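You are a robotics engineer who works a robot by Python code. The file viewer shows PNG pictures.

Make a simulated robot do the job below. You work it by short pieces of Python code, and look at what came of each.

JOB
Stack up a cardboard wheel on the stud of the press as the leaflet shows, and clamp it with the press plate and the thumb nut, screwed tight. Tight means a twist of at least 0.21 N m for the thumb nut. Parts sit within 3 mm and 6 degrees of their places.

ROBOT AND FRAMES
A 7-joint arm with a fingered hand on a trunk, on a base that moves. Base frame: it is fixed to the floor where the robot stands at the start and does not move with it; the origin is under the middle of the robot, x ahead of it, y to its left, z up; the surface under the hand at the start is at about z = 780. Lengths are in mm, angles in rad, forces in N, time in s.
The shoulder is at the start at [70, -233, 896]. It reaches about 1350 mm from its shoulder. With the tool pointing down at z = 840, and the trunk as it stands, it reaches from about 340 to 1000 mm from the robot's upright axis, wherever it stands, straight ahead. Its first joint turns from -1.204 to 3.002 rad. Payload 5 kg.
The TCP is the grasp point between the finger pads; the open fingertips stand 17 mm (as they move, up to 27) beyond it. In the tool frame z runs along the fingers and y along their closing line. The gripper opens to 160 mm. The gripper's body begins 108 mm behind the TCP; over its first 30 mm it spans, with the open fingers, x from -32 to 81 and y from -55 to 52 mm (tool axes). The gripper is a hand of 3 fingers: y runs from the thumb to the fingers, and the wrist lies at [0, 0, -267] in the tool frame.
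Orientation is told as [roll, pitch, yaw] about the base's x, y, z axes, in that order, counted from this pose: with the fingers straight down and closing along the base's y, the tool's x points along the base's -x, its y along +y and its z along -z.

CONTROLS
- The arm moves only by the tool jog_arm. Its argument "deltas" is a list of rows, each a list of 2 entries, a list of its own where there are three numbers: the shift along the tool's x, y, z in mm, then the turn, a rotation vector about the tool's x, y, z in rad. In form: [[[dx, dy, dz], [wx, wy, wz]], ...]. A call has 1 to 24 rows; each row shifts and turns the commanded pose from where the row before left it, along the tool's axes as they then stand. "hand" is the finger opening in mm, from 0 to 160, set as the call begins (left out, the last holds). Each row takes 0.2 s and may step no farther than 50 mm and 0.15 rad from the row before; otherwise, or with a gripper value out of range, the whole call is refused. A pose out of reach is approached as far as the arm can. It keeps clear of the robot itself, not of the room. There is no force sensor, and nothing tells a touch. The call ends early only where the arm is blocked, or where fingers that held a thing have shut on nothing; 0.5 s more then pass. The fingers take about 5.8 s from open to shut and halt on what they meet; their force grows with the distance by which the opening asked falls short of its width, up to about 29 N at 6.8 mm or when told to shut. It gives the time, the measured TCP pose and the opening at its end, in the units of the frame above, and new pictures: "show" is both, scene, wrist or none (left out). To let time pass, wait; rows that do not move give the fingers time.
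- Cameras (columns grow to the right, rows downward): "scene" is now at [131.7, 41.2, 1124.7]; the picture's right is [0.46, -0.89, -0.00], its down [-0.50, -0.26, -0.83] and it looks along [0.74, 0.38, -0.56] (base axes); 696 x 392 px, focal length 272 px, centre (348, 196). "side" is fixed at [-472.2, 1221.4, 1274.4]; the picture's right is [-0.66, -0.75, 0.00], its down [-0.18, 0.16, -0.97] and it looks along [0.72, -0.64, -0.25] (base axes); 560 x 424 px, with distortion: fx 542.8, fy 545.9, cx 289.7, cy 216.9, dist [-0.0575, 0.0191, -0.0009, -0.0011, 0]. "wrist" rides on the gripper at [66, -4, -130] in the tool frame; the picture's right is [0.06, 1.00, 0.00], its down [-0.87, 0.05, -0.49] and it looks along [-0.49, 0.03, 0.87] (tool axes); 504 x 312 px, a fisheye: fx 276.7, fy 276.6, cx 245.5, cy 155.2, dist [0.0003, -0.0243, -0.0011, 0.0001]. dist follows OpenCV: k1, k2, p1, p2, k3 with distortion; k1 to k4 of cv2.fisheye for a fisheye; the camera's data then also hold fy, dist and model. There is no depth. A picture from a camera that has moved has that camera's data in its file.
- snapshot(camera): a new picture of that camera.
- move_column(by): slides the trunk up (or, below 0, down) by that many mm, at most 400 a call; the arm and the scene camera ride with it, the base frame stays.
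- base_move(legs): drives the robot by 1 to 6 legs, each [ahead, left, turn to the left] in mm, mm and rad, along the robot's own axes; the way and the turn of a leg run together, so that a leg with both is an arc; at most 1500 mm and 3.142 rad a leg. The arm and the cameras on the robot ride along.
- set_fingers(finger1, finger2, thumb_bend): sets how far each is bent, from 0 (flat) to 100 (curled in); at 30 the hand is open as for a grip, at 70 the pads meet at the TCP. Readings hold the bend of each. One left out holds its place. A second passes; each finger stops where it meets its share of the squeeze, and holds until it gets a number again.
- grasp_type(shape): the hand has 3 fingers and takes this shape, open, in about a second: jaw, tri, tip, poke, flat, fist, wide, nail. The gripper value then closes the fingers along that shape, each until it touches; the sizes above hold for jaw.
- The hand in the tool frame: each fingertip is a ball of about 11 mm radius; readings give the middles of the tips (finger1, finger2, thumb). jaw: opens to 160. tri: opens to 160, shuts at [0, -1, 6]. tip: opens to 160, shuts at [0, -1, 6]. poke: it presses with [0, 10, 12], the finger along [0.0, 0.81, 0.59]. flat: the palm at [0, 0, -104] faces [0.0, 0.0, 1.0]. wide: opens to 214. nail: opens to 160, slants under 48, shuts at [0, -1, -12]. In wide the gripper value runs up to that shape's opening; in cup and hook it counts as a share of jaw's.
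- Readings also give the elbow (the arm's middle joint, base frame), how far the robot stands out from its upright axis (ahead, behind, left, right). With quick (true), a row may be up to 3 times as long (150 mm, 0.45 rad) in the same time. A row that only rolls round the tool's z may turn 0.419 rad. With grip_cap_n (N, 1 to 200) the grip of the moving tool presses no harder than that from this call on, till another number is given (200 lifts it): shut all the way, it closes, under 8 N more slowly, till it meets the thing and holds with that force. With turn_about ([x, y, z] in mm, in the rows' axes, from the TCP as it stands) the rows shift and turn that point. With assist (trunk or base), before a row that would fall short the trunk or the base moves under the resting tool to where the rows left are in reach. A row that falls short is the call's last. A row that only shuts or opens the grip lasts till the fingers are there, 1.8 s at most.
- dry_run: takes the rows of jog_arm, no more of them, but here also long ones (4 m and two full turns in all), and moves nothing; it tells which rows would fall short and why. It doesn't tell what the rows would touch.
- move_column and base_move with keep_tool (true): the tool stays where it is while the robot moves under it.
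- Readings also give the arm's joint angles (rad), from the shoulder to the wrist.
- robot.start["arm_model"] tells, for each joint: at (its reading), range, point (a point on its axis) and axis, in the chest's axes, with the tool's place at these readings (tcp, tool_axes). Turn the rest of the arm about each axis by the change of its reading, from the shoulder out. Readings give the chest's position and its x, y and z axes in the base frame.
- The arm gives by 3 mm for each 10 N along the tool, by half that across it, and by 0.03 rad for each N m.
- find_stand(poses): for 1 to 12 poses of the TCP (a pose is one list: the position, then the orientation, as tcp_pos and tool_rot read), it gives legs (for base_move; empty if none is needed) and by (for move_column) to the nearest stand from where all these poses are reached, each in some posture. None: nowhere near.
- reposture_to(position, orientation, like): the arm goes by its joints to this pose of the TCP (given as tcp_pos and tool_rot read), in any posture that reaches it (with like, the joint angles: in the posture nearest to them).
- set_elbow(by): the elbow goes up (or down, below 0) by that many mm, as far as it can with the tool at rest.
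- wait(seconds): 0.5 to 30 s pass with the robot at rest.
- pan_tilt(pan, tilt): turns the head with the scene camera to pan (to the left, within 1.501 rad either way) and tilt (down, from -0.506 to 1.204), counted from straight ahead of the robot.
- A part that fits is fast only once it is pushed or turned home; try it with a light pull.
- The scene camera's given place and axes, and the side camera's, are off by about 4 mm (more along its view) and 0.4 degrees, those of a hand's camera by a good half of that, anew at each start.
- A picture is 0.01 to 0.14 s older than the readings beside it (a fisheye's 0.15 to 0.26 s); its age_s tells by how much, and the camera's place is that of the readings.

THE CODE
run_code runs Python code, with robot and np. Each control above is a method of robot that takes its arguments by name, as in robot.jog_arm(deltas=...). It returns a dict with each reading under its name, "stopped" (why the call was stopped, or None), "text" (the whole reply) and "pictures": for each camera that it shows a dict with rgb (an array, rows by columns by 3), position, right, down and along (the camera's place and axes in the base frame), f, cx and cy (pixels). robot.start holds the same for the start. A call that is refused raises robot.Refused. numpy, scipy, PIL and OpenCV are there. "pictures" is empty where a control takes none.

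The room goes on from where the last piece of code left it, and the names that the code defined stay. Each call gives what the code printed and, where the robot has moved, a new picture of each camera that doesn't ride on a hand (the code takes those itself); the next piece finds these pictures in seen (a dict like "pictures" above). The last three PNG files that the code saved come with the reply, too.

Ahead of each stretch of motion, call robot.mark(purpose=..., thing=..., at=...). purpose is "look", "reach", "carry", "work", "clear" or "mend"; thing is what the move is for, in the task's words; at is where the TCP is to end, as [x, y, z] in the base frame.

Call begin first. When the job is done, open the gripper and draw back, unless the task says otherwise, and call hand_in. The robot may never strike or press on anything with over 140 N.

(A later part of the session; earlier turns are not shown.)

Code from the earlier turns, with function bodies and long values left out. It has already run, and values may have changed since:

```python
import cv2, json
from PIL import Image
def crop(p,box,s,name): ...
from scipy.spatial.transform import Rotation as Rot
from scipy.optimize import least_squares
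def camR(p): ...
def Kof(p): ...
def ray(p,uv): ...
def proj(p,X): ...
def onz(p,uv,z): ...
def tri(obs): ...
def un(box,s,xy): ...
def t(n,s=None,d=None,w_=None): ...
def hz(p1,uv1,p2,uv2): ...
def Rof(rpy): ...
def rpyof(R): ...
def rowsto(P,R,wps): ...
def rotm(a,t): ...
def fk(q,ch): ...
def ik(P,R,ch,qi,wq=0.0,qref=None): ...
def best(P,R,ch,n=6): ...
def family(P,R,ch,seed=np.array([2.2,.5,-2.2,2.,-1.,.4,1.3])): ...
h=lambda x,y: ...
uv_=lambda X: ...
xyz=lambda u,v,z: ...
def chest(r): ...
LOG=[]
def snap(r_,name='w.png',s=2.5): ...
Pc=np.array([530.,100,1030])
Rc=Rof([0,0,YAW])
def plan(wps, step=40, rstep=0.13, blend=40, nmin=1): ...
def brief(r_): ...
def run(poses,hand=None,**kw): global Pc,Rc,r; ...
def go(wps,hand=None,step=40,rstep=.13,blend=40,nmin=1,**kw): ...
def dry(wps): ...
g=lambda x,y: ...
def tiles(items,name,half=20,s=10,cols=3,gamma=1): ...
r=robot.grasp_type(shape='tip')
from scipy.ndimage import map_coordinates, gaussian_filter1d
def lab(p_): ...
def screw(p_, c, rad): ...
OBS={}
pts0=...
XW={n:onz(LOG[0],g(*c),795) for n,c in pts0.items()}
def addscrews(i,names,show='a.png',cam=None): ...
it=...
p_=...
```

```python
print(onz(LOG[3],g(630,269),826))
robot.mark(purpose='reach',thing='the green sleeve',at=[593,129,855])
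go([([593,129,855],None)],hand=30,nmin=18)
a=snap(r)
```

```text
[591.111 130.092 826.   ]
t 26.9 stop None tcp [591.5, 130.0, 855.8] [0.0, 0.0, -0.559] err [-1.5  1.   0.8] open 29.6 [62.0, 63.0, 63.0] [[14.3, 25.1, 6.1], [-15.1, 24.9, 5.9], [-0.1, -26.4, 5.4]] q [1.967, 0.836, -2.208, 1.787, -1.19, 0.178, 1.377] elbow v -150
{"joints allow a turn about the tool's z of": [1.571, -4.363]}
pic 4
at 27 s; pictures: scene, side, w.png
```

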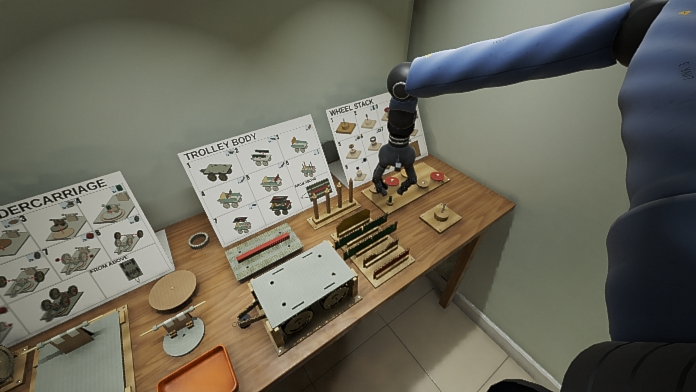

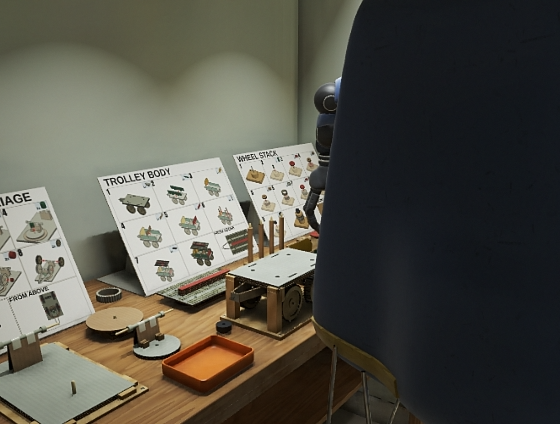

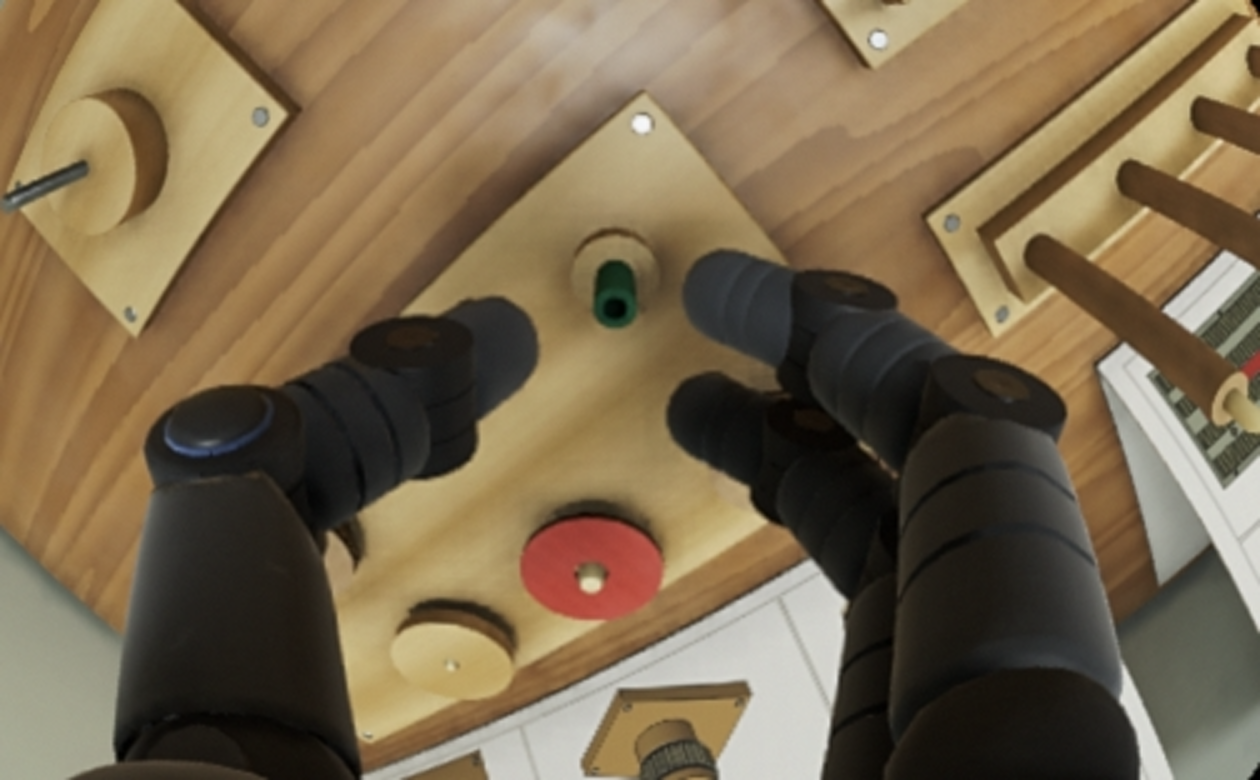

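```python
KW=Kof(LOG[0]);DW=np.array(LOG[0]['dist'])
def pc(c):
    c=np.atleast_2d(c);rr=np.hypot(c[:,0],c[:,1])+1e-12;th=np.arctan2(rr,c[:,2]);td=th*(1+DW[0]*th**2+DW[1]*th**4+DW[2]*th**6+DW[3]*th**8)
    return np.c_[KW[0,0]*td*c[:,0]/rr+KW[0,2],KW[1,1]*td*c[:,1]/rr+KW[1,2]]
HE0=np.array([65.5,-4.3,-129.6]);RE0=Rot.from_rotvec([-0.413,-0.387,1.4737]).as_matrix()
HE,RE=HE0.copy(),RE0.copy()
def edges(p_,uv,w=3,chan=None,sign=0,nrm=None):
    if nrm is None:
        t_=np.gradient(uv,axis=0);t_/=np.linalg.norm(t_,axis=1,keepdims=True);nrm=np.c_[t_[:,1],-t_[:,0]]
    s=np.arange(-w-1,w+1.01,.1);pts=uv[:,None]+s[None,:,None]*nrm[:,None]
    im=p_['rgb'].astype(float)
    chs=[im[...,k] for k in range(3)] if chan is None else [im@np.array(chan,float)]
    G=np.array([gaussian_filter1d(map_coordinates(c,[pts[...,1],pts[...,0]],order=3,mode='nearest'),5,axis=1,order=1)*10 for c in chs])
    G=np.linalg.norm(G,axis=0) if sign==0 else sign*G[0]
    G[:,:10]=0;G[:,-10:]=0;k=G.argmax(1);st=G.max(1)*((k>10)&(k<len(s)-11))
    return uv+s[k][:,None]*nrm,nrm,st
def ballsil(c,rad,ang):
    d=np.linalg.norm(c);z=c/d;x=np.cross([0,1,0],z);x/=np.linalg.norm(x);y=np.cross(z,x);al=np.arcsin(rad/d);ang=np.radians(ang)
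    return pc(np.cos(al)*z+np.sin(al)*(np.cos(ang)[:,None]*x+np.sin(ang)[:,None]*y))
def overlay(p_,curves,box,s,name=None,dots=(),gamma=.7):
    x0,y0,x1,y1=box
    im=cv2.resize(p_['rgb'][y0:y1,x0:x1],None,fx=s,fy=s,interpolation=cv2.INTER_CUBIC);im=np.ascontiguousarray((255*(im/255.)**gamma).astype(np.uint8))
    cols=[(0,255,255),(255,0,255),(0,255,0),(255,255,0),(0,100,255),(255,255,255)]
    for i,c in enumerate(curves):
        for q in np.atleast_2d(c): cv2.circle(im,tuple(np.round(((q-[x0,y0]+.5)*s-.5)*16).astype(int).tolist()),20,cols[i%6],-1,cv2.LINE_AA,4)
    for c in dots:
        for q in np.atleast_2d(c): cv2.circle(im,tuple(np.round(((q-[x0,y0]+.5)*s-.5)*16).astype(int).tolist()),20,(255,0,0),-1,cv2.LINE_AA,4)
    if name:Image.fromarray(im).save(name)
    return im
ANG=[np.linspace(150,275,18),np.linspace(150,275,18),np.linspace(-90,25,18)]
def tips(l):
    t_=np.array(l['r']['fingertips']);return t_
FE=[];ims=[]
for i in (1,4):
    cs=[];ds=[]
    for k in range(3):
        uv=ballsil(RE.T@(tips(LOG[i])[k]-HE),[10.7,10.7,12][k],ANG[k]);e,n,st=edges(LOG[i],uv,w=7,chan=[1,1,1],sign=1);ok=st>25;FE.append((i,k,ANG[k][ok],e[ok],n[ok]));cs.append(uv);ds.append(e[ok])
    ims.append(overlay(LOG[i],cs,(140,90,340,190),6,dots=ds))
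Image.fromarray(np.vstack(ims)).save('a.png')
it=addscrews(4,['p2','p3','b1','b3','r1','r2','k1']);tiles(it,'b.png',half=10,s=8,cols=7)
```

```text
at 27 s; pictures: a.png, b.png
```

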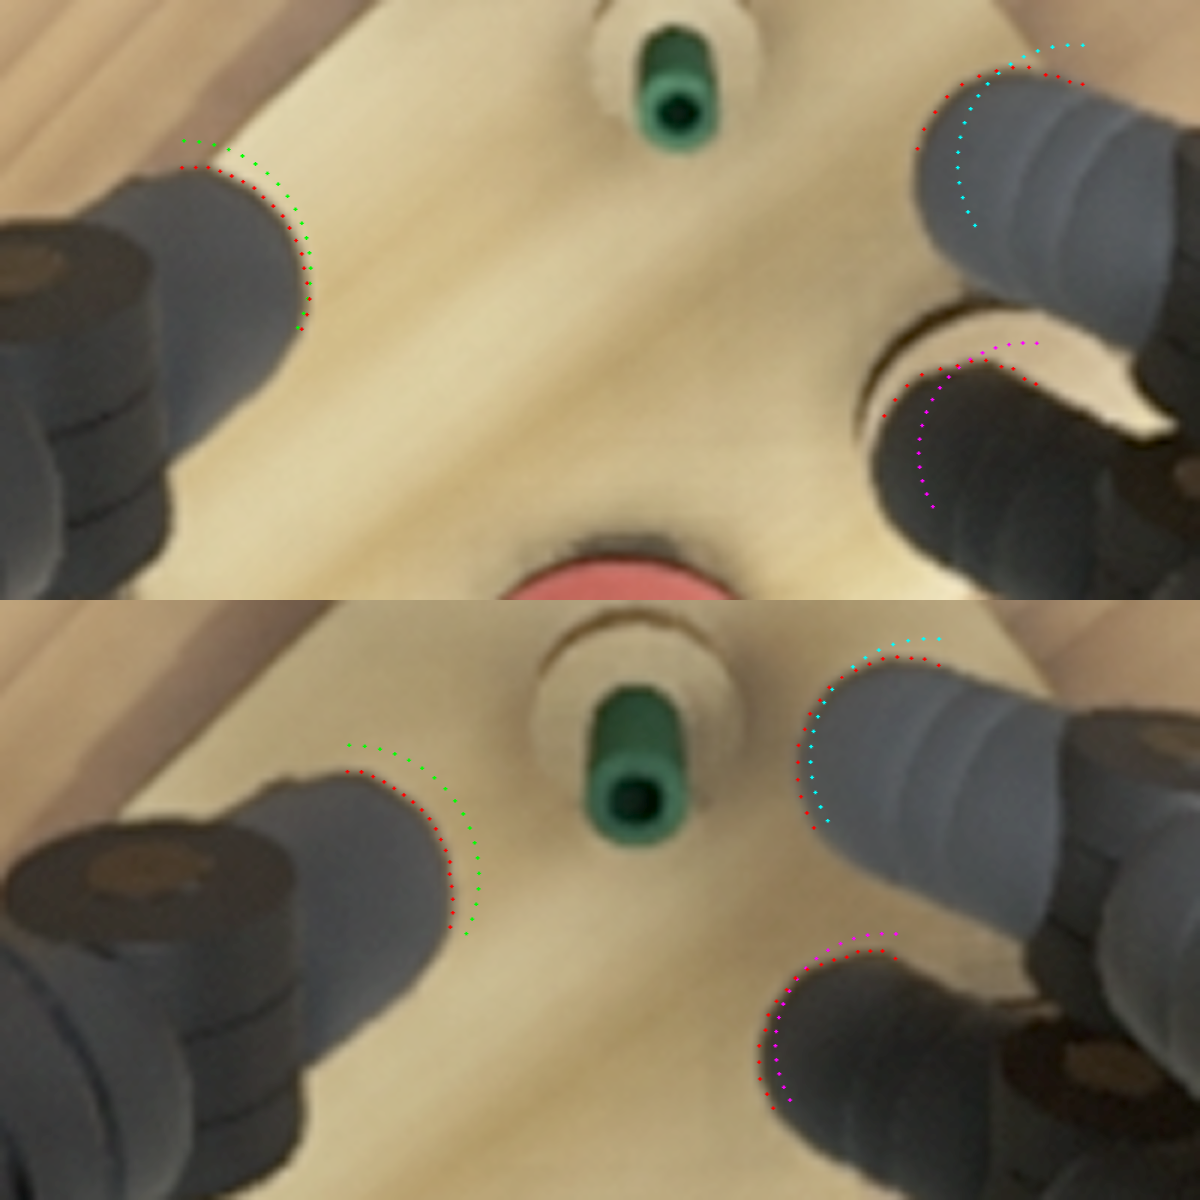

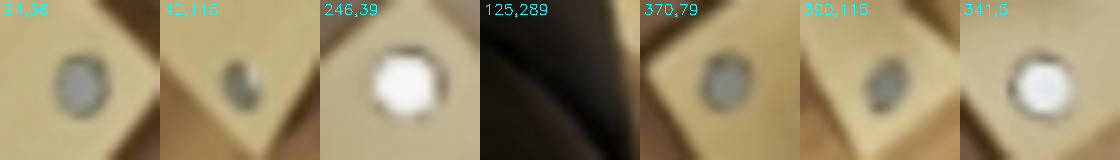

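```python
r=robot.wait(seconds=0.5);brief(r);a=snap(r,name=None)
for k in list(OBS):
    if k[0] in (1,4): del OBS[k]
it=addscrews(5,['p2','p3','b1','r1','r2','k1'])
def fitball(l,k,c0,rad,ang):
    d=np.linalg.norm(c0);x=np.array([c0[0]/c0[2],c0[1]/c0[2],rad])
    cen=lambda x:np.array([x[0],x[1],1])/np.linalg.norm([x[0],x[1],1])*d
    for w_ in (7,4,3):
        e,n,st=edges(l,ballsil(cen(x),x[2],ang),w=w_,chan=[1,1,1],sign=1);ok=st>20
        s=least_squares(lambda x:((ballsil(cen(x),x[2],ang)-e)*n).sum(1)[ok],x,loss='soft_l1',f_scale=.3);x=s.x
    return cen(x),x[2],e[ok],s.fun.std()
cs=[];ds=[]
for k,ang in enumerate([np.linspace(120,285,24),np.linspace(125,285,24),np.linspace(-100,55,24)]):
    c,rad,e,sd=fitball(a,k,RE.T@(tips(a)[k]+[0,-2,0]-HE),[9.5,9.5,11][k],ang);print(k,RE@c+HE,rad,sd);cs.append(ballsil(c,rad,np.arange(0,360,8.)));ds.append(e)
overlay(a,cs,(160,80,340,200),7,'a.png',dots=ds);
```

```text
t 27.4 stop None tcp [591.5, 130.0, 855.7] [0.0, 0.0, -0.559] err [-1.5  1.   0.7] open 29.6 [62.0, 63.0, 63.0] [[14.3, 25.1, 6.1], [-15.1, 24.9, 5.9], [-0.1, -26.4, 5.4]] q [1.967, 0.836, -2.208, 1.787, -1.19, 0.178, 1.377] elbow v -150
pic 5
0 [13.428 23.084  5.771] 9.810898862072676 0.19813368660112565
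1 [-16.275  22.986   5.177] 10.192821697987627 0.23321332619526322
2 [ -1.657 -27.884   4.724] 11.297645667660912 0.2662072281392941
at 27 s; pictures: scene, side, a.png
```

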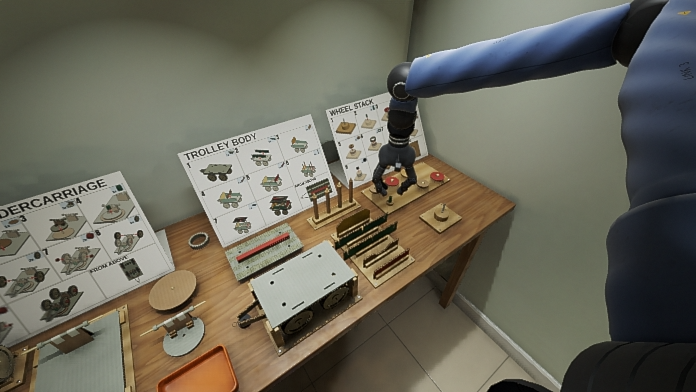

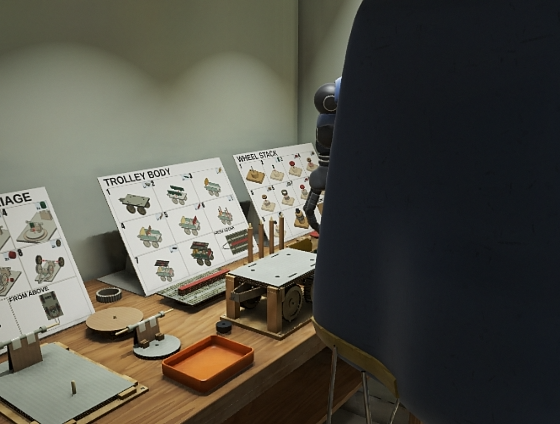

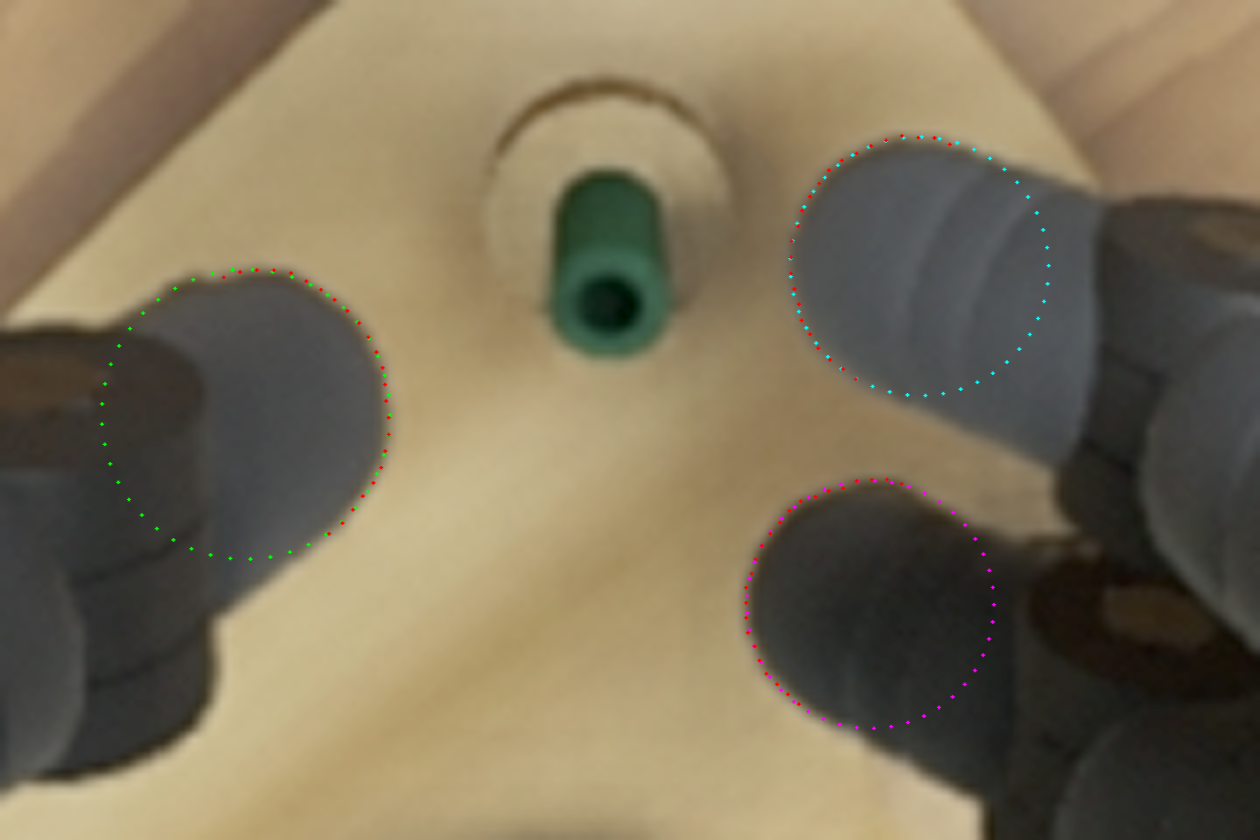

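```python
TIPOBS=[]
for k,ang in enumerate([np.linspace(120,285,24),np.linspace(125,285,24),np.linspace(-100,55,24)]):
    c,rad,e,sd=fitball(a,k,RE.T@(tips(a)[k]+[0,-2,0]-HE),[9.5,9.5,11][k],ang);TIPOBS.append((np.array([[14.9,25,6],[-14.9,25,6],[0,-26.2,5.2]][k]),pc(c)[0],.6))
cs=[];ds=[]
for k,ang in enumerate([np.linspace(160,300,24),np.linspace(160,290,24),np.linspace(-110,15,24)]):
    t0=np.array([[14.9,90.3,6],[-14.9,90.3,6],[0,-92.2,5.2]][k])
    c,rad,e,sd=fitball(LOG[0],k,RE.T@(t0+[-1,-2,0]-HE),[10,10,11.3][k],ang);print(k,RE@c+HE,rad,sd);cs.append(ballsil(c,rad,np.arange(0,360,8.)));ds.append(e);TIPOBS.append((t0,pc(c)[0],1.))
overlay(LOG[0],cs,(50,90,450,200),3,'a.png',dots=ds)
for n,c in dict(plate=((593,494),(478,603),(451,665))).items():
    pass
ZG=lambda n:n[0]
def bundle(verbose=True):
    global HE,RE
    ims=sorted({k[0] for k in OBS});nms=sorted({k[1] for k in OBS})
    x0=np.r_[HE-HE0,Rot.from_matrix(RE@RE0.T).as_rotvec(),np.concatenate([np.r_[LOG[i].get('Pt',LOG[i]['P'])-LOG[i]['P'],0,0,0] for i in ims]),np.concatenate([XW[n] for n in nms])]
    def unpack(x):
        he=HE0+x[:3];re=Rot.from_rotvec(x[3:6]).as_matrix()@RE0
        po={i:(LOG[i]['P']+x[6+6*j:9+6*j],Rot.from_rotvec(x[9+6*j:12+6*j]).as_matrix()@camR(LOG[i])@RE0.T) for j,i in enumerate(ims)}
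        return he,re,po,dict(zip(nms,x[6+6*len(ims):].reshape(-1,3)))
    by={i:[n for n in nms if (i,n) in OBS] for i in ims}
    def f(x,parts=False):
        he,re,po,X=unpack(x);res=[x[:3]/2.5,x[3:6]/.004];rep={}
        for t0,uv,sg in TIPOBS:res.append((pc(re.T@(t0-he))[0]-uv)/sg)
        for i in ims:
            P_,R_=po[i];l=LOG[i]
            res+=[(P_-l['P'])/.7,(P_+R_@HE0-l['position'])/.7,Rot.from_matrix(R_@l['R'].T).as_rotvec()/.0015,Rot.from_matrix(R_@RE0@camR(l).T).as_rotvec()/.0015]
            e=pc((np.array([X[n] for n in by[i]])-P_-R_@he)@R_@re)-np.array([OBS[(i,n)] for n in by[i]]);rep[i]=e;res.append(e.ravel()/.15)
        for gname in 'pbr':
            zs=np.array([X[n][2] for n in nms if n[0]==gname and len(n)==2]);res.append((zs-zs.mean())/.05)
        for gname in 'pb':
            q=[X[gname+str(k)] for k in (1,2,3,4)];res+=[(q[0]+q[2]-q[1]-q[3])/.05,[(np.linalg.norm(q[0]-q[2])-np.linalg.norm(q[1]-q[3]))/.05]]
        return rep if parts else np.concatenate(res)
    s=least_squares(f,x0,loss='soft_l1',f_scale=2.5,x_scale='jac',max_nfev=60)
    HE,RE,po,X=unpack(s.x);XW.update(X)
    for i in ims: setpose(LOG[i],*po[i])
    if verbose:
        print('HE',HE,'rot',s.x[3:6]);rep=f(s.x,True)
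        for i in ims:print(i,LOG[i]['Pt'],LOG[i]['Pt']-LOG[i]['P'],rpyof(LOG[i]['Rt']),'rms',rep[i].std().round(2))
        print(X)
def setpose(l,P_,R_):
    l['Pt'],l['Rt']=P_,R_;M=R_@RE
    l['cam']=dict(position=P_+R_@HE,right=M[:,0],down=M[:,1],along=M[:,2],**{k:l[k] for k in ('f','fy','cx','cy','dist','model','rgb')})
bundle()
print([np.linalg.norm(XW[a_]-XW[b_]) for a_,b_ in [('p1','p2'),('p2','p3'),('b1','b2'),('b2','b3')]],sum(XW['p%d'%k] for k in (1,2,3,4))/4)
```

```text
0 [13.222 87.102  6.552] 9.65695793076433 0.20824128218971977
1 [-16.779  87.213   6.207] 9.806086502257696 0.17330477210429343
2 [ -1.688 -92.545   5.95 ] 11.1277083515211 0.19707090609238564
HE [  68.101   -2.311 -131.178] rot [ 0.001 -0.001  0.001]
0 [ 530.174   99.857 1030.624] [ 0.074 -0.643  0.224] [-0.001  0.    -0.559] rms 0.06
3 [584.036 128.898 900.821] [ 0.036  0.098 -0.579] [-0.    -0.    -0.559] rms 0.05
5 [591.449 130.171 856.154] [-0.051  0.171  0.454] [-0.001  0.001 -0.559] rms 0.06
{'b1': array([559.328, 159.107, 787.448]), 'b2': array([693.356, 189.566, 787.445]), 'b3': array([ 764.179, -122.02 ,  787.446]), 'b4': array([ 630.152, -152.486,  787.449]), 'k1': array([566.459, 234.614, 785.495]), 'p1': array([420.015,  44.494, 789.93 ]), 'p2': array([494.778,  61.477, 789.929]), 'p3': array([516.286, -33.216, 789.929]), 'p4': array([441.528, -50.199, 789.93 ]), 'r1': array([632.488, 237.127, 782.552]), 'r2': array([674.055, 246.72 , 782.552]), 'r3': array([591.458, 409.697, 782.552])}
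[np.float64(76.66729262824835), np.float64(97.10460705818207), np.float64(137.44581516614525), np.float64(319.53418382739386)] [468.152   5.639 789.93 ]
at 27 s; pictures: a.png
```

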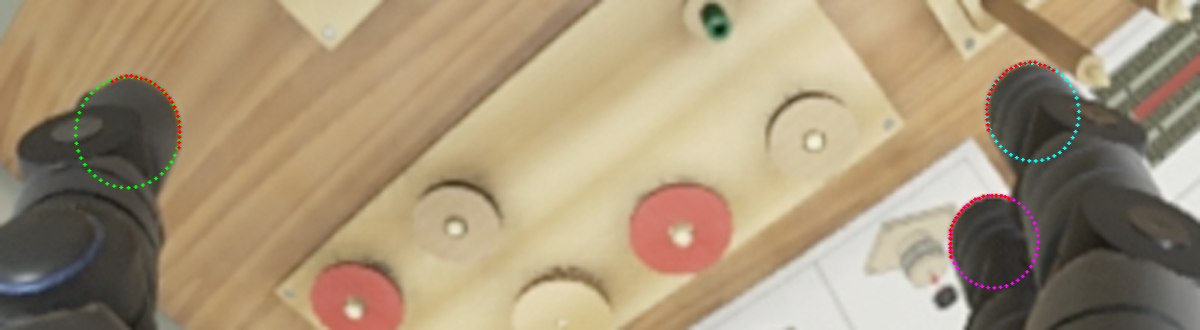

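```python
def pw_(l,X): return pc((np.atleast_2d(X)-l['Pt']-l['Rt']@HE)@l['Rt']@RE)
def circ(c,rad,ang): 
    ang=np.radians(ang);return np.array(c)+rad*np.c_[np.cos(ang),np.sin(ang),0*ang]
def toward(l,c):
    d=l['cam']['position']-np.array(c);return np.degrees(np.arctan2(d[1],d[0]))
def fitmodel(model,x0,prior=None,ws=(4,2.5,1.5),thr=6,mask=None):
    # model(x) -> list of (picture, image curve)
    x=np.array(x0,float);x0=x.copy()
    for w_ in ws:
        E=[]
        for l,uv in model(x):
            e,n,st=edges(l,uv,w=w_);ok=(st>thr)&(e[:,0]>1)&(e[:,0]<502)&(e[:,1]>1)&(e[:,1]<310)
            if mask:ok&=mask(l,e)
            E.append((e,n,ok))
        def f(x):
            res=[((uv-e)*n).sum(1)[ok]/.3 for (l,uv),(e,n,ok) in zip(model(x),E)]
            if prior is not None:res.append((x-x0)/np.array(prior))
            return np.concatenate(res)
        s=least_squares(f,x,loss='cauchy' if w_<3 else 'soft_l1',f_scale=1.5);x=s.x
    return x,[(l,uv,e[ok]) for (l,uv),(e,n,ok) in zip(model(x),E)],np.median(np.abs(s.fun))*.3
def showfit(F,size=400,gamma=.7,pad=6):
    out=[];ls=[]
    for l,_,_ in F:
        if not any(l is m for m in ls):ls.append(l)
    for l in ls:
        cs=[f_[1] for f_ in F if f_[0] is l];ds=[f_[2] for f_ in F if f_[0] is l and len(f_[2])];al=np.vstack(cs)
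        c=(al.min(0)+al.max(0))/2;hf=min(int((al.max(0)-al.min(0)).max()/2+pad),155);c=np.clip(c,hf,[504-hf,312-hf]).astype(int)
        out.append(cv2.resize(overlay(l,cs,(c[0]-hf,c[1]-hf,c[0]+hf,c[1]+hf),size/(2*hf),dots=ds,gamma=gamma),(size,size)))
    return out
def sheet(ims,name,cols=4):
    ims=list(ims)
    while len(ims)%cols:ims.append(ims[0]*0)
    Image.fromarray(np.vstack([np.hstack(ims[i:i+cols]) for i in range(0,len(ims),cols)])).save(name)
def cylsil(l,c,rad,z0_,z1_,parts='tbs'):
    t_=toward(l,[*c,0]);o=[]
    if 't' in parts:o.append(circ([*c,z1_],rad,t_+np.linspace(95,265,14)))
    if 'b' in parts:o.append(circ([*c,z0_],rad,t_+np.linspace(-85,85,14)))
    if 's' in parts:
        for s_ in (-89,89):o.append(circ([*c,0],rad,np.array([t_+s_]))+np.linspace(z0_,z1_,10)[:,None]*[0,0,1])
    return [(l,pw_(l,X)) for X in o]
L3=[LOG[0],LOG[3],LOG[5]]
X,e=tri([(LOG[0]['cam'],g(723,249)),(LOG[3]['cam'],g(630,269)),(LOG[5]['cam'],g(617,307))]);print(X,e)
SL,F,e=fitmodel(lambda x:sum([cylsil(l,x[:2],x[4],x[2],x[3]) for l in L3],[])+[(l,pw_(l,circ([x[0],x[1],x[3]],x[5],np.arange(0,360,20.)))) for l in L3[1:]],[*X[:2],X[2]-24,X[2],5,3]);print('sleeve',SL,e);ims=showfit(F)
ST,F,e=fitmodel(lambda x:sum([cylsil(l,x[:2],x[4],x[2],x[3]) for l in L3],[]),[468.15,5.6,810,850,3]);print('stud',ST,e);ims+=showfit(F)
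AN,F,e=fitmodel(lambda x:sum([cylsil(l,x[:2],x[4],x[2],x[3],'tb')+[(l,pw_(l,circ([x[0],x[1],x[3]],x[4],toward(l,x[:3])+np.linspace(-70,70,14))))] for l in L3],[]),[468.15,5.6,790,810,25],thr=3);print('anvil',AN,e);ims+=showfit(F)
sheet(ims,'a.png',3)
ims=[];PART={}
for n,c,rad,ls in [('redA',(693,415),29,L3),('plate',(593,491),29,L3),('coreA',(802,341),24,L3[:2]),('coreB',(504,411),24,L3[:2]),('redB',(422,478),29,L3[:1])]:
    z_=PART['redA'][2] if n=='redB' else 803
    x,F,e=fitmodel(lambda x:[(l,pw_(l,circ(x[:3],x[3],np.arange(0,360,8.)))) for l in ls],[*onz(LOG[0]['cam'],g(*c),z_),rad],prior=[50,50,.01 if n=='redB' else 50,50],thr=4);print(n,x,e);PART[n]=x;ims+=showfit(F,300)
sheet(ims,'b.png',4)
```

```text
[595.287 130.631 816.98 ] [array([-0.03, -0.28]), array([0.17, 0.63]), array([-0.15, -0.22])]
sleeve [594.898 130.971 796.837 819.532   5.776   3.086] 0.10984808216212497
stud [467.914   5.485 810.326 848.789   2.775] 0.10442074370453884
anvil [468.039   5.784 789.849 809.633  23.496] 0.1069117997976867
redA [690.823  68.491 801.33   27.215] 0.19171300210542974
plate [710.705 -12.866 804.538  27.507] 0.1494743603099307
coreA [673.183 148.92  805.127  22.824] 0.27048325028457687
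coreB [631.556 -30.62  804.337  22.755] 0.19603798077947368
redB [ 648.691 -110.189  801.33    27.761] 0.2449683592053112
at 27 s; pictures: a.png, b.png
```

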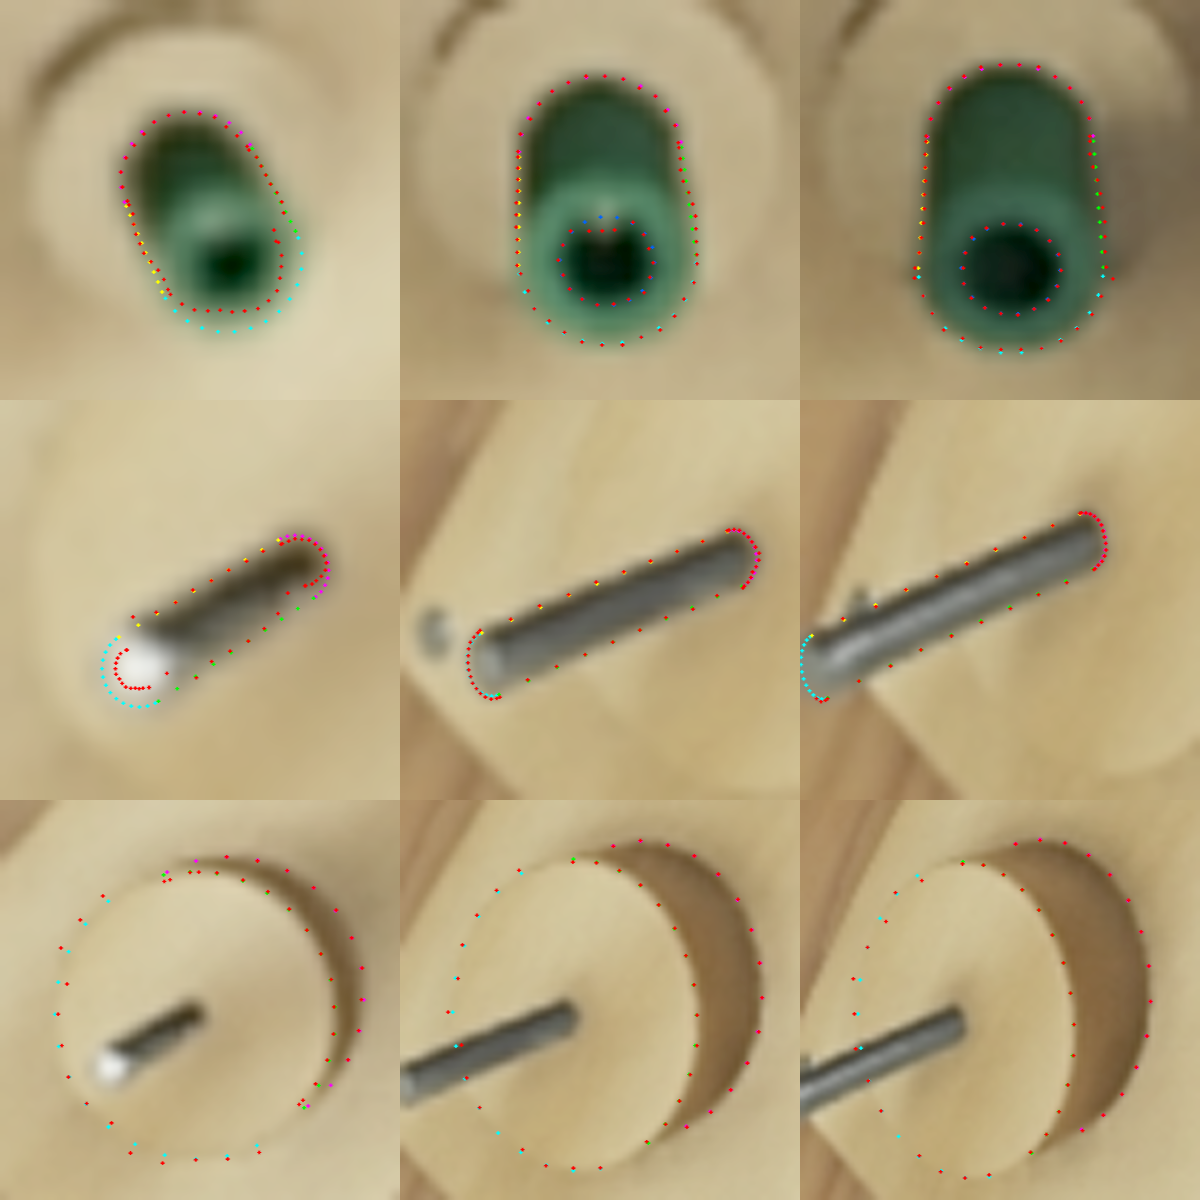

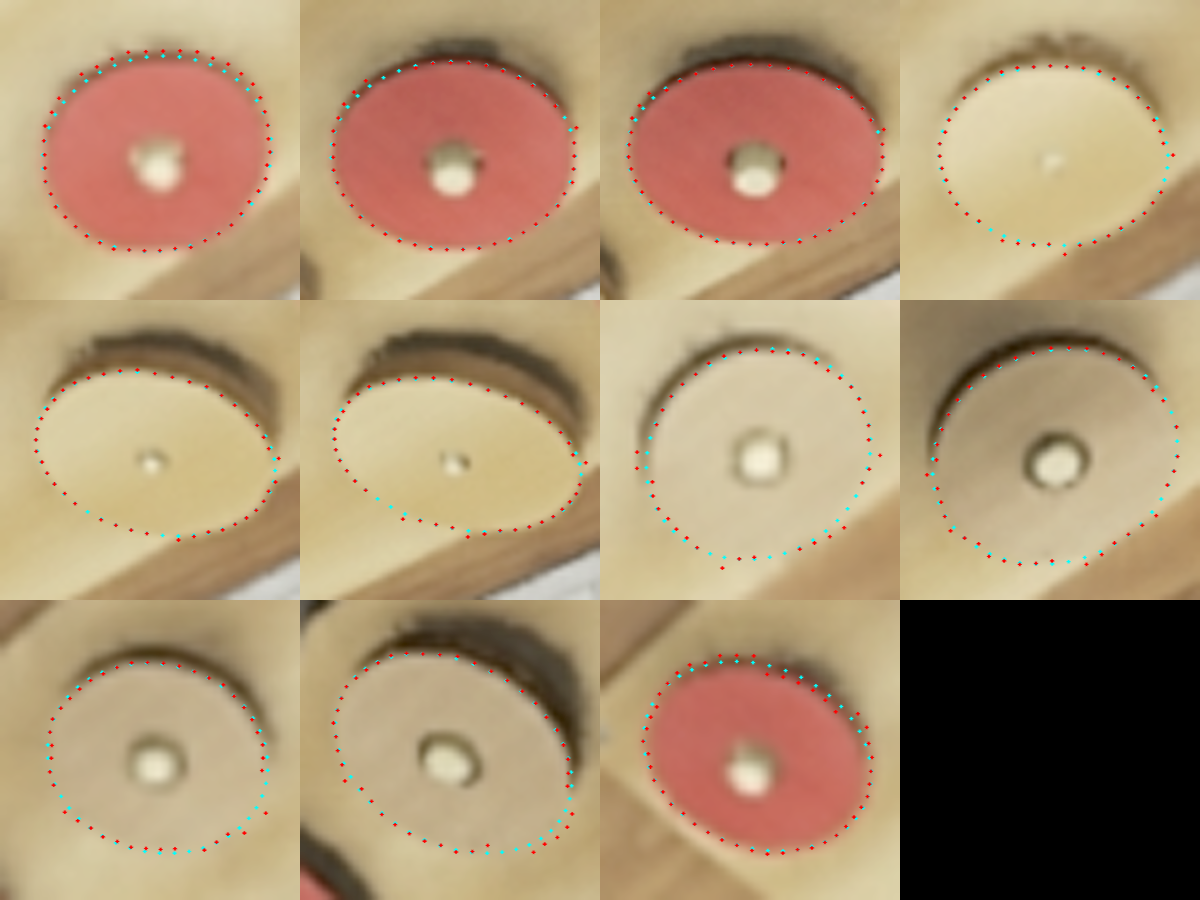

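```python
def locate(l,names,add=True,guess=None,show=None):
    i=[k for k,m in enumerate(LOG) if m is l][0]
    Rm=Rot.from_matrix([l['R'],camR(l)@RE0.T]).mean().as_matrix();Pm=(l['P']+l['position']-Rm@HE0)/2
    setpose(l,Pm,Rm);obs={}
    for n in names:
        c0=pw_(l,XW[n])[0];rad=3.*277/np.linalg.norm(XW[n]-l['cam']['position'])
        if not(rad+2<c0[0]<502-rad and rad+2<c0[1]<310-rad):continue
        x_,y_=np.round(c0).astype(int);k=int(rad+3);pat=l['rgb'][max(y_-k,0):y_+k+1,max(x_-k,0):x_+k+1].astype(float)
        if (pat.max(2)<70).mean()>.04:continue
        c=screw(l,screw(l,c0,rad+1.5),rad)
        if np.linalg.norm(c-c0)<4:obs[n]=c
    def f(x):
        R_=Rot.from_rotvec(x[3:]).as_matrix()@Rm
        return np.r_[x[:3]/.5,x[3:]/.001,((pc((np.array([XW[n] for n in obs])-Pm-x[:3]-R_@HE)@R_@RE)-np.array(list(obs.values())))/.15).ravel()]
    if obs:
        s=least_squares(f,np.zeros(6),x_scale=[1,1,1,.003,.003,.003]);s=least_squares(f,s.x,loss='soft_l1',f_scale=2,x_scale=[1,1,1,.003,.003,.003])
        setpose(l,Pm+s.x[:3],Rot.from_rotvec(s.x[3:]).as_matrix()@Rm)
        er=dict(zip(obs,np.round(np.linalg.norm(s.fun[6:].reshape(-1,2),axis=1)*.15,2).tolist()))
        if add:
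            for n in obs:
                if er[n]<.6:OBS[(i,n)]=obs[n]
        print('screws',er,'shift',s.x[:3])
    l['Pc']=Pc.copy();l['Rc']=Rc.copy()
    print('true tcp',l['Pt'],rpyof(l['Rt']),'true-cmd',l['Pt']-Pc)
    return l
def look(name='w.png'):
    global a,OFF
    a=locate(snap(r,name),list(XW));OFF=a['Pt']-Pc;return a
def go(wps,hand=None,step=40,rstep=.13,blend=40,nmin=1,settle=1,**kw):
    po=plan(wps,step,rstep,blend,nmin);return run(po+[po[-1]]*settle,hand,**kw)
intool=lambda l,X:(np.array(X)-l['Pt'])@l['Rt']
OFF=LOG[5]['Pt']-Pc
tg=np.array([SL[0],SL[1],818.3])-Rc@[7.8,0,0]
robot.mark(purpose='reach',thing='the green sleeve',at=tg.tolist())
go([(tg-OFF+[0,0,20],None),(tg-OFF,None)],hand=18,step=12,blend=10)
look()
print(intool(a,[SL[0],SL[1],812.5]))
```

```text
t 28.8 stop None tcp [603.0, 126.5, 817.4] [-0.002, 0.0, -0.559] err [-0.057  0.843  0.254] open 18.1 [65.0, 66.0, 65.0] [[15.9, 20.0, 6.1], [-15.1, 19.5, 6.0], [-0.2, -21.3, 5.0]] q [1.915, 0.813, -2.225, 1.74, -1.141, 0.159, 1.36] elbow v -145
{"joints allow a turn about the tool's z of": [1.745, -4.363]}
pic 6
screws {'p2': 0.1, 'p3': 0.05, 'b1': 0.1, 'r1': 0.11, 'r2': 0.03} shift [-0.742 -0.475  1.203]
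true tcp [602.576 126.303 818.723] [-0.002  0.001 -0.56 ] true-cmd [-0.481  0.646  1.577]
[ 8.979 -0.109  6.232]
at 29 s; pictures: scene, side, w.png
```

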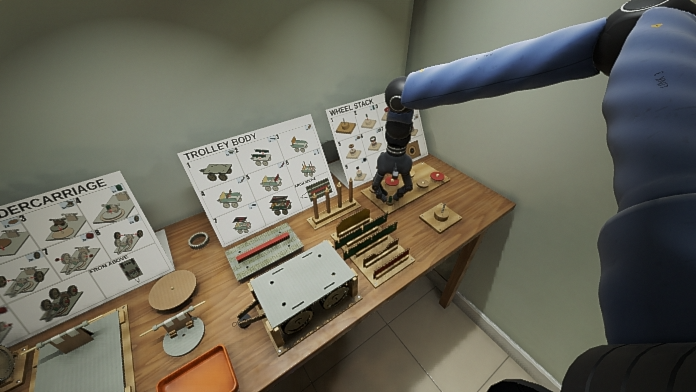

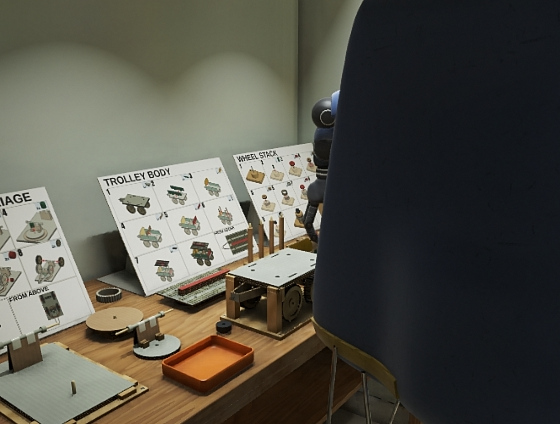

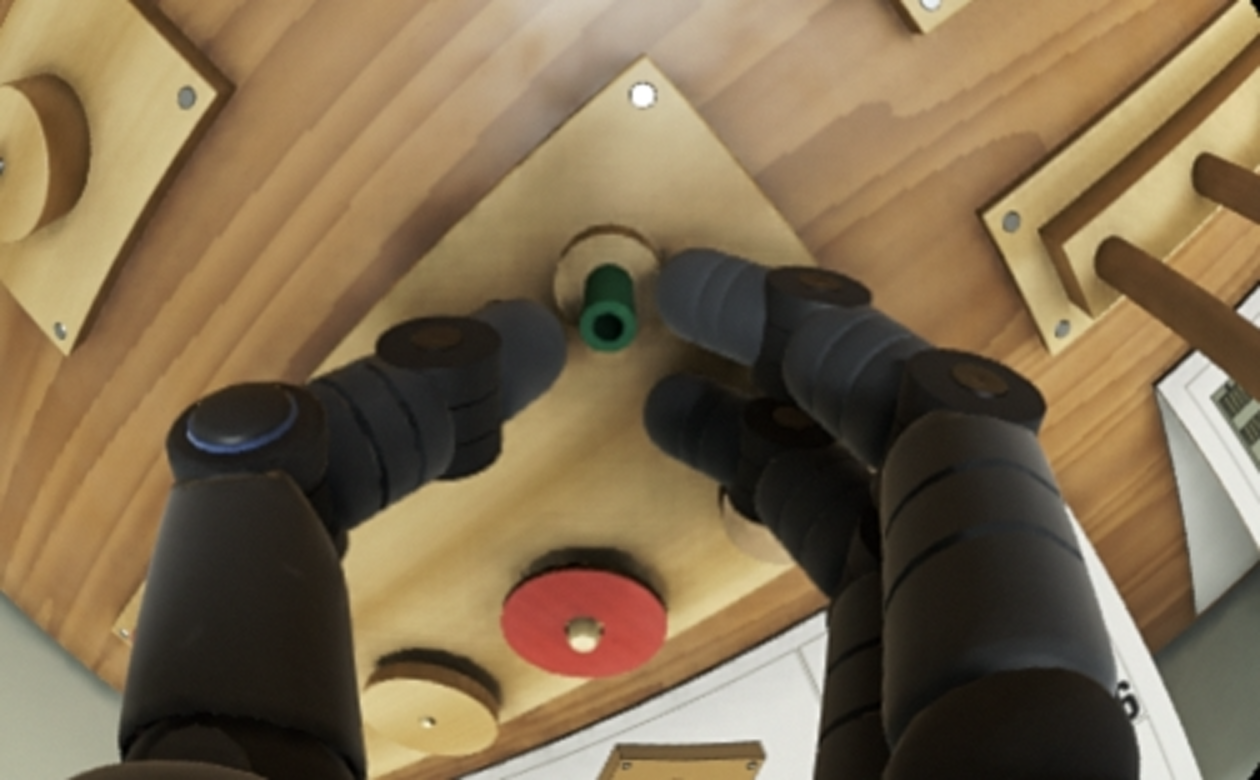

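```python
bundle()
L3=[LOG[3],LOG[5],LOG[6]]
SL,F,e=fitmodel(lambda x:sum([cylsil(l,x[:2],x[4],x[2],x[3]) for l in L3],[])+[(l,pw_(l,circ([x[0],x[1],x[3]],x[5],np.arange(0,360,20.)))) for l in L3[1:]],SL,ws=(2,1.5));print('sleeve',SL,e)
dx=intool(a,[SL[0],SL[1],812.5]);print(dx)
go([(Pc+Rc@[dx[0]-7.9,0,0],None)],hand=0,grip_cap_n=6,settle=7)
look(None);crop(a,(170,70,330,200),7,'w.png')
```

```text
HE [  68.094   -2.423 -131.167] rot [ 0.001 -0.001  0.001]
0 [ 530.128   99.828 1030.82 ] [ 0.028 -0.672  0.42 ] [-0.001  0.    -0.559] rms 0.05
3 [584.238 129.041 900.525] [ 0.238  0.241 -0.875] [-0.    -0.    -0.559] rms 0.04
5 [591.699 130.359 855.667] [ 0.199  0.359 -0.033] [-0.001  0.    -0.559] rms 0.07
6 [602.912 126.505 818.042] [-0.088  0.005  0.642] [-0.003  0.001 -0.56 ] rms 0.04
{'b1': array([559.757, 159.276, 785.956]), 'b2': array([694.427, 189.911, 785.954]), 'b3': array([ 765.623, -123.026,  785.954]), 'b4': array([ 630.954, -153.666,  785.957]), 'k1': array([566.824, 235.08 , 784.296]), 'p1': array([419.854,  44.143, 788.452]), 'p2': array([494.925,  61.212, 788.451]), 'p3': array([516.548, -33.904, 788.453]), 'p4': array([441.483, -50.973, 788.453]), 'r1': array([633.195, 237.726, 781.108]), 'r2': array([674.993, 247.355, 781.108]), 'r3': array([591.964, 411.067, 781.108])}
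sleeve [595.22  131.092 795.962 818.907   5.795   3.155] 0.10609497724164031
[ 8.948 -0.185  5.551]
t 30.4 stop None tcp [601.4, 126.4, 817.3] [0.0, 0.0, -0.559] err [-0.77   0.187  0.154] open 1.4 [69.0, 71.0, 70.0] [[14.8, 13.1, 6.9], [-14.5, 6.5, 5.0], [0.3, -10.9, 4.9]] q [1.915, 0.815, -2.224, 1.745, -1.141, 0.155, 1.361] elbow v -149
{"joints allow a turn about the tool's z of": [1.745, -4.363]}
pic 7
screws {'p2': 0.06, 'p3': 0.2, 'b1': 0.15, 'b4': 0.27, 'r1': 0.18, 'r2': 0.08} shift [ 0.737  0.728 -0.903]
true tcp [602.696 127.386 816.025] [-0.001  0.001 -0.559] true-cmd [ 0.527  1.173 -1.121]
at 30 s; pictures: scene, side, w.png
```

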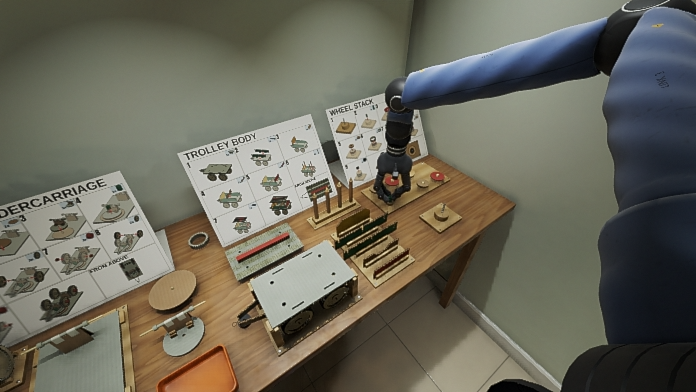

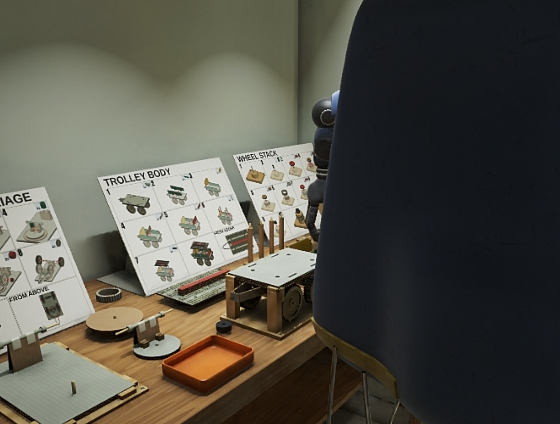

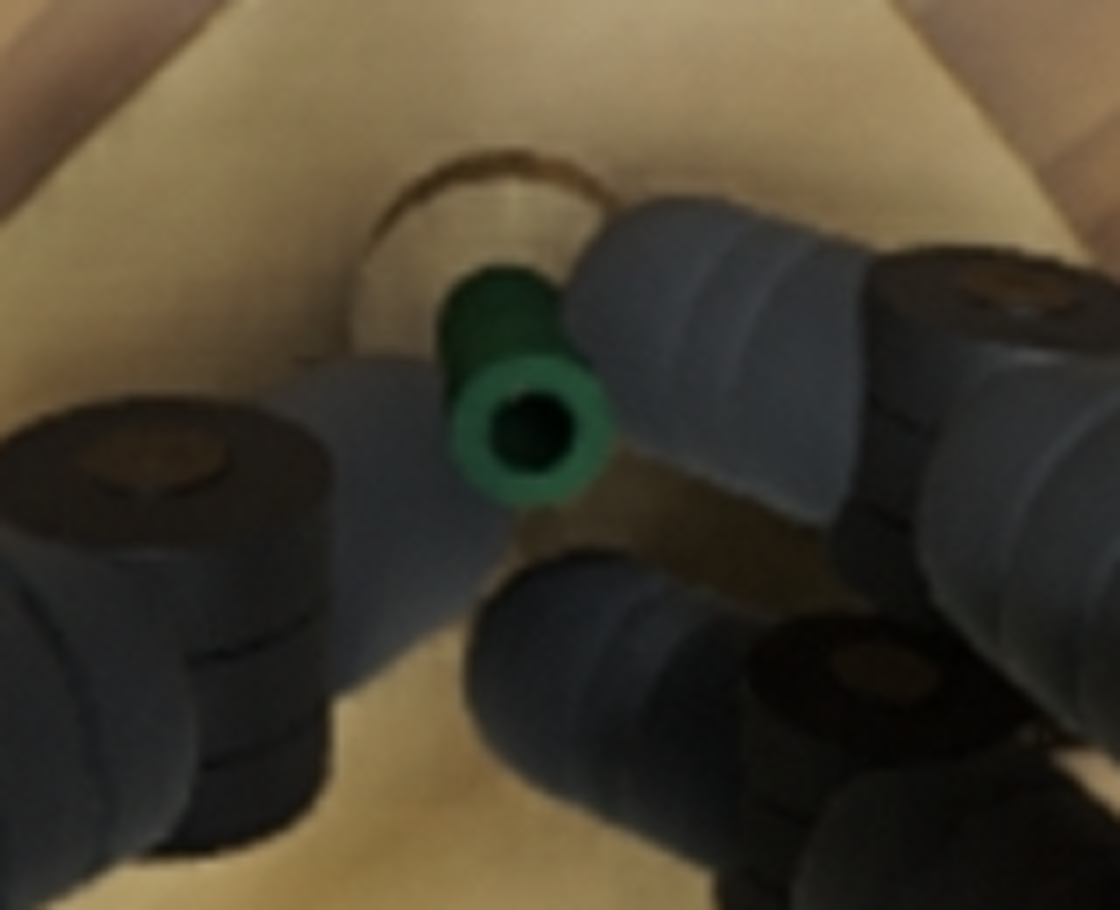

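```python
print([(l['f'],l['fy'],l['cx'],l['cy']) for l in LOG])
for n in ['p2','p3','b1','r1','r2']: print(n,OBS[(6,n)],OBS[(7,n)]-OBS[(6,n)])
print(LOG[6]['position'],LOG[7]['position'])
print(r['text'])
def pt_(X): return pc((np.atleast_2d(X)-HE)@RE)
def axes_(ax,ay):
    z=np.array([ax,ay,1.]);z/=np.linalg.norm(z);x=np.cross([0,1,0],z);x/=np.linalg.norm(x);return x,np.cross(z,x),z
def tcirc(x,rad,dz,ang):
    ex,ey,ez=axes_(x[3],x[4]);ang=np.radians(np.atleast_1d(ang))[:,None];return np.array(x[:3])+np.atleast_1d(dz)[:,None]*ez+rad*(np.cos(ang)*ex+np.sin(ang)*ey)
SLL=SL[3]-SL[2]
def green(l):
    im=l['rgb'].astype(float);gq=np.clip(((im[...,1]+3)/(im[...,0]+3)-.8)*200,0,255);return dict(l,rgb=np.dstack([gq,gq,gq]).astype(np.uint8))
def sleevemodel(l):
    return lambda x:[(l,pt_(tcirc(x,SL[4]-.1,0,np.arange(0,360,12.)))),(l,pt_(tcirc(x,SL[5],0,np.arange(0,360,20.)))),(l,pt_(tcirc(x,SL[4],SLL,np.linspace(-85,70,20))))]
x,F,e=fitmodel(sleevemodel(a),[8,1,-1,0,-.08],prior=[5,5,.5,1,1],thr=3);print(x,e)
sheet(showfit(F,600,pad=15,gamma=.55),'a.png',1)
d_=np.dstack([LOG[6]['rgb'][...,1]/LOG[6]['rgb'][...,1].mean(),a['rgb'][...,1]/a['rgb'][...,1].mean(),a['rgb'][...,1]/a['rgb'][...,1].mean()]);crop(np.clip(d_**.6*150,0,255).astype(np.uint8),(0,0,504,312),2.5,'b.png')
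```

```text
[(276.7, 276.6, 245.5, 155.2), (276.7, 276.6, 245.5, 155.2), (276.7, 276.6, 245.5, 155.2), (276.7, 276.6, 245.5, 155.2), (276.7, 276.6, 245.5, 155.2), (276.7, 276.6, 245.5, 155.2), (276.7, 276.6, 245.5, 155.2), (276.7, 276.6, 245.5, 155.2)]
p2 [74.347 38.622] [-2.533  1.284]
p3 [ 23.681 131.962] [-1.898  1.402]
b1 [256.706  37.472] [-1.1    1.157]
r1 [404.055  88.232] [0.252 1.961]
r2 [424.519 131.138] [0.304 1.956]
[546.1 158.4 947.3] [544.8 158.  946.2]
time: 30.4
tcp_pos: [601.4, 126.4, 817.3]
tool_rot: [0.0, 0.0, -0.559]
opening: 1.4
shape: tip
bend: [69.0, 71.0, 70.0]
fingertips: [[14.8, 13.1, 6.9], [-14.5, 6.5, 5.0], [0.3, -10.9, 4.9]]
joint angles: [1.915, 0.815, -2.224, 1.745, -1.141, 0.155, 1.361]
elbow: [273.0, -90.0, 1349.9]
joints allow a turn about the tool's z of: [1.745, -4.363]
trunk travel left (down, up): [-626.0, 314.0]
robot x, y, heading: [-132.1, 570.9, -0.085]
stands out: [833.0, 280.0, 280.0, 728.0]
chest position: [-129.0, 564.0, 1234.7]
chest axes: [[0.9962, -0.0866, -0.0045], [0.0866, 0.9962, 0.0048], [0.0041, -0.0051, 1.0]]
head pan, tilt: [-0.3, 0.721]
[11.201  1.087 -6.55  -0.071 -0.096] 0.1344455403589948
at 30 s; pictures: a.png, b.png
```

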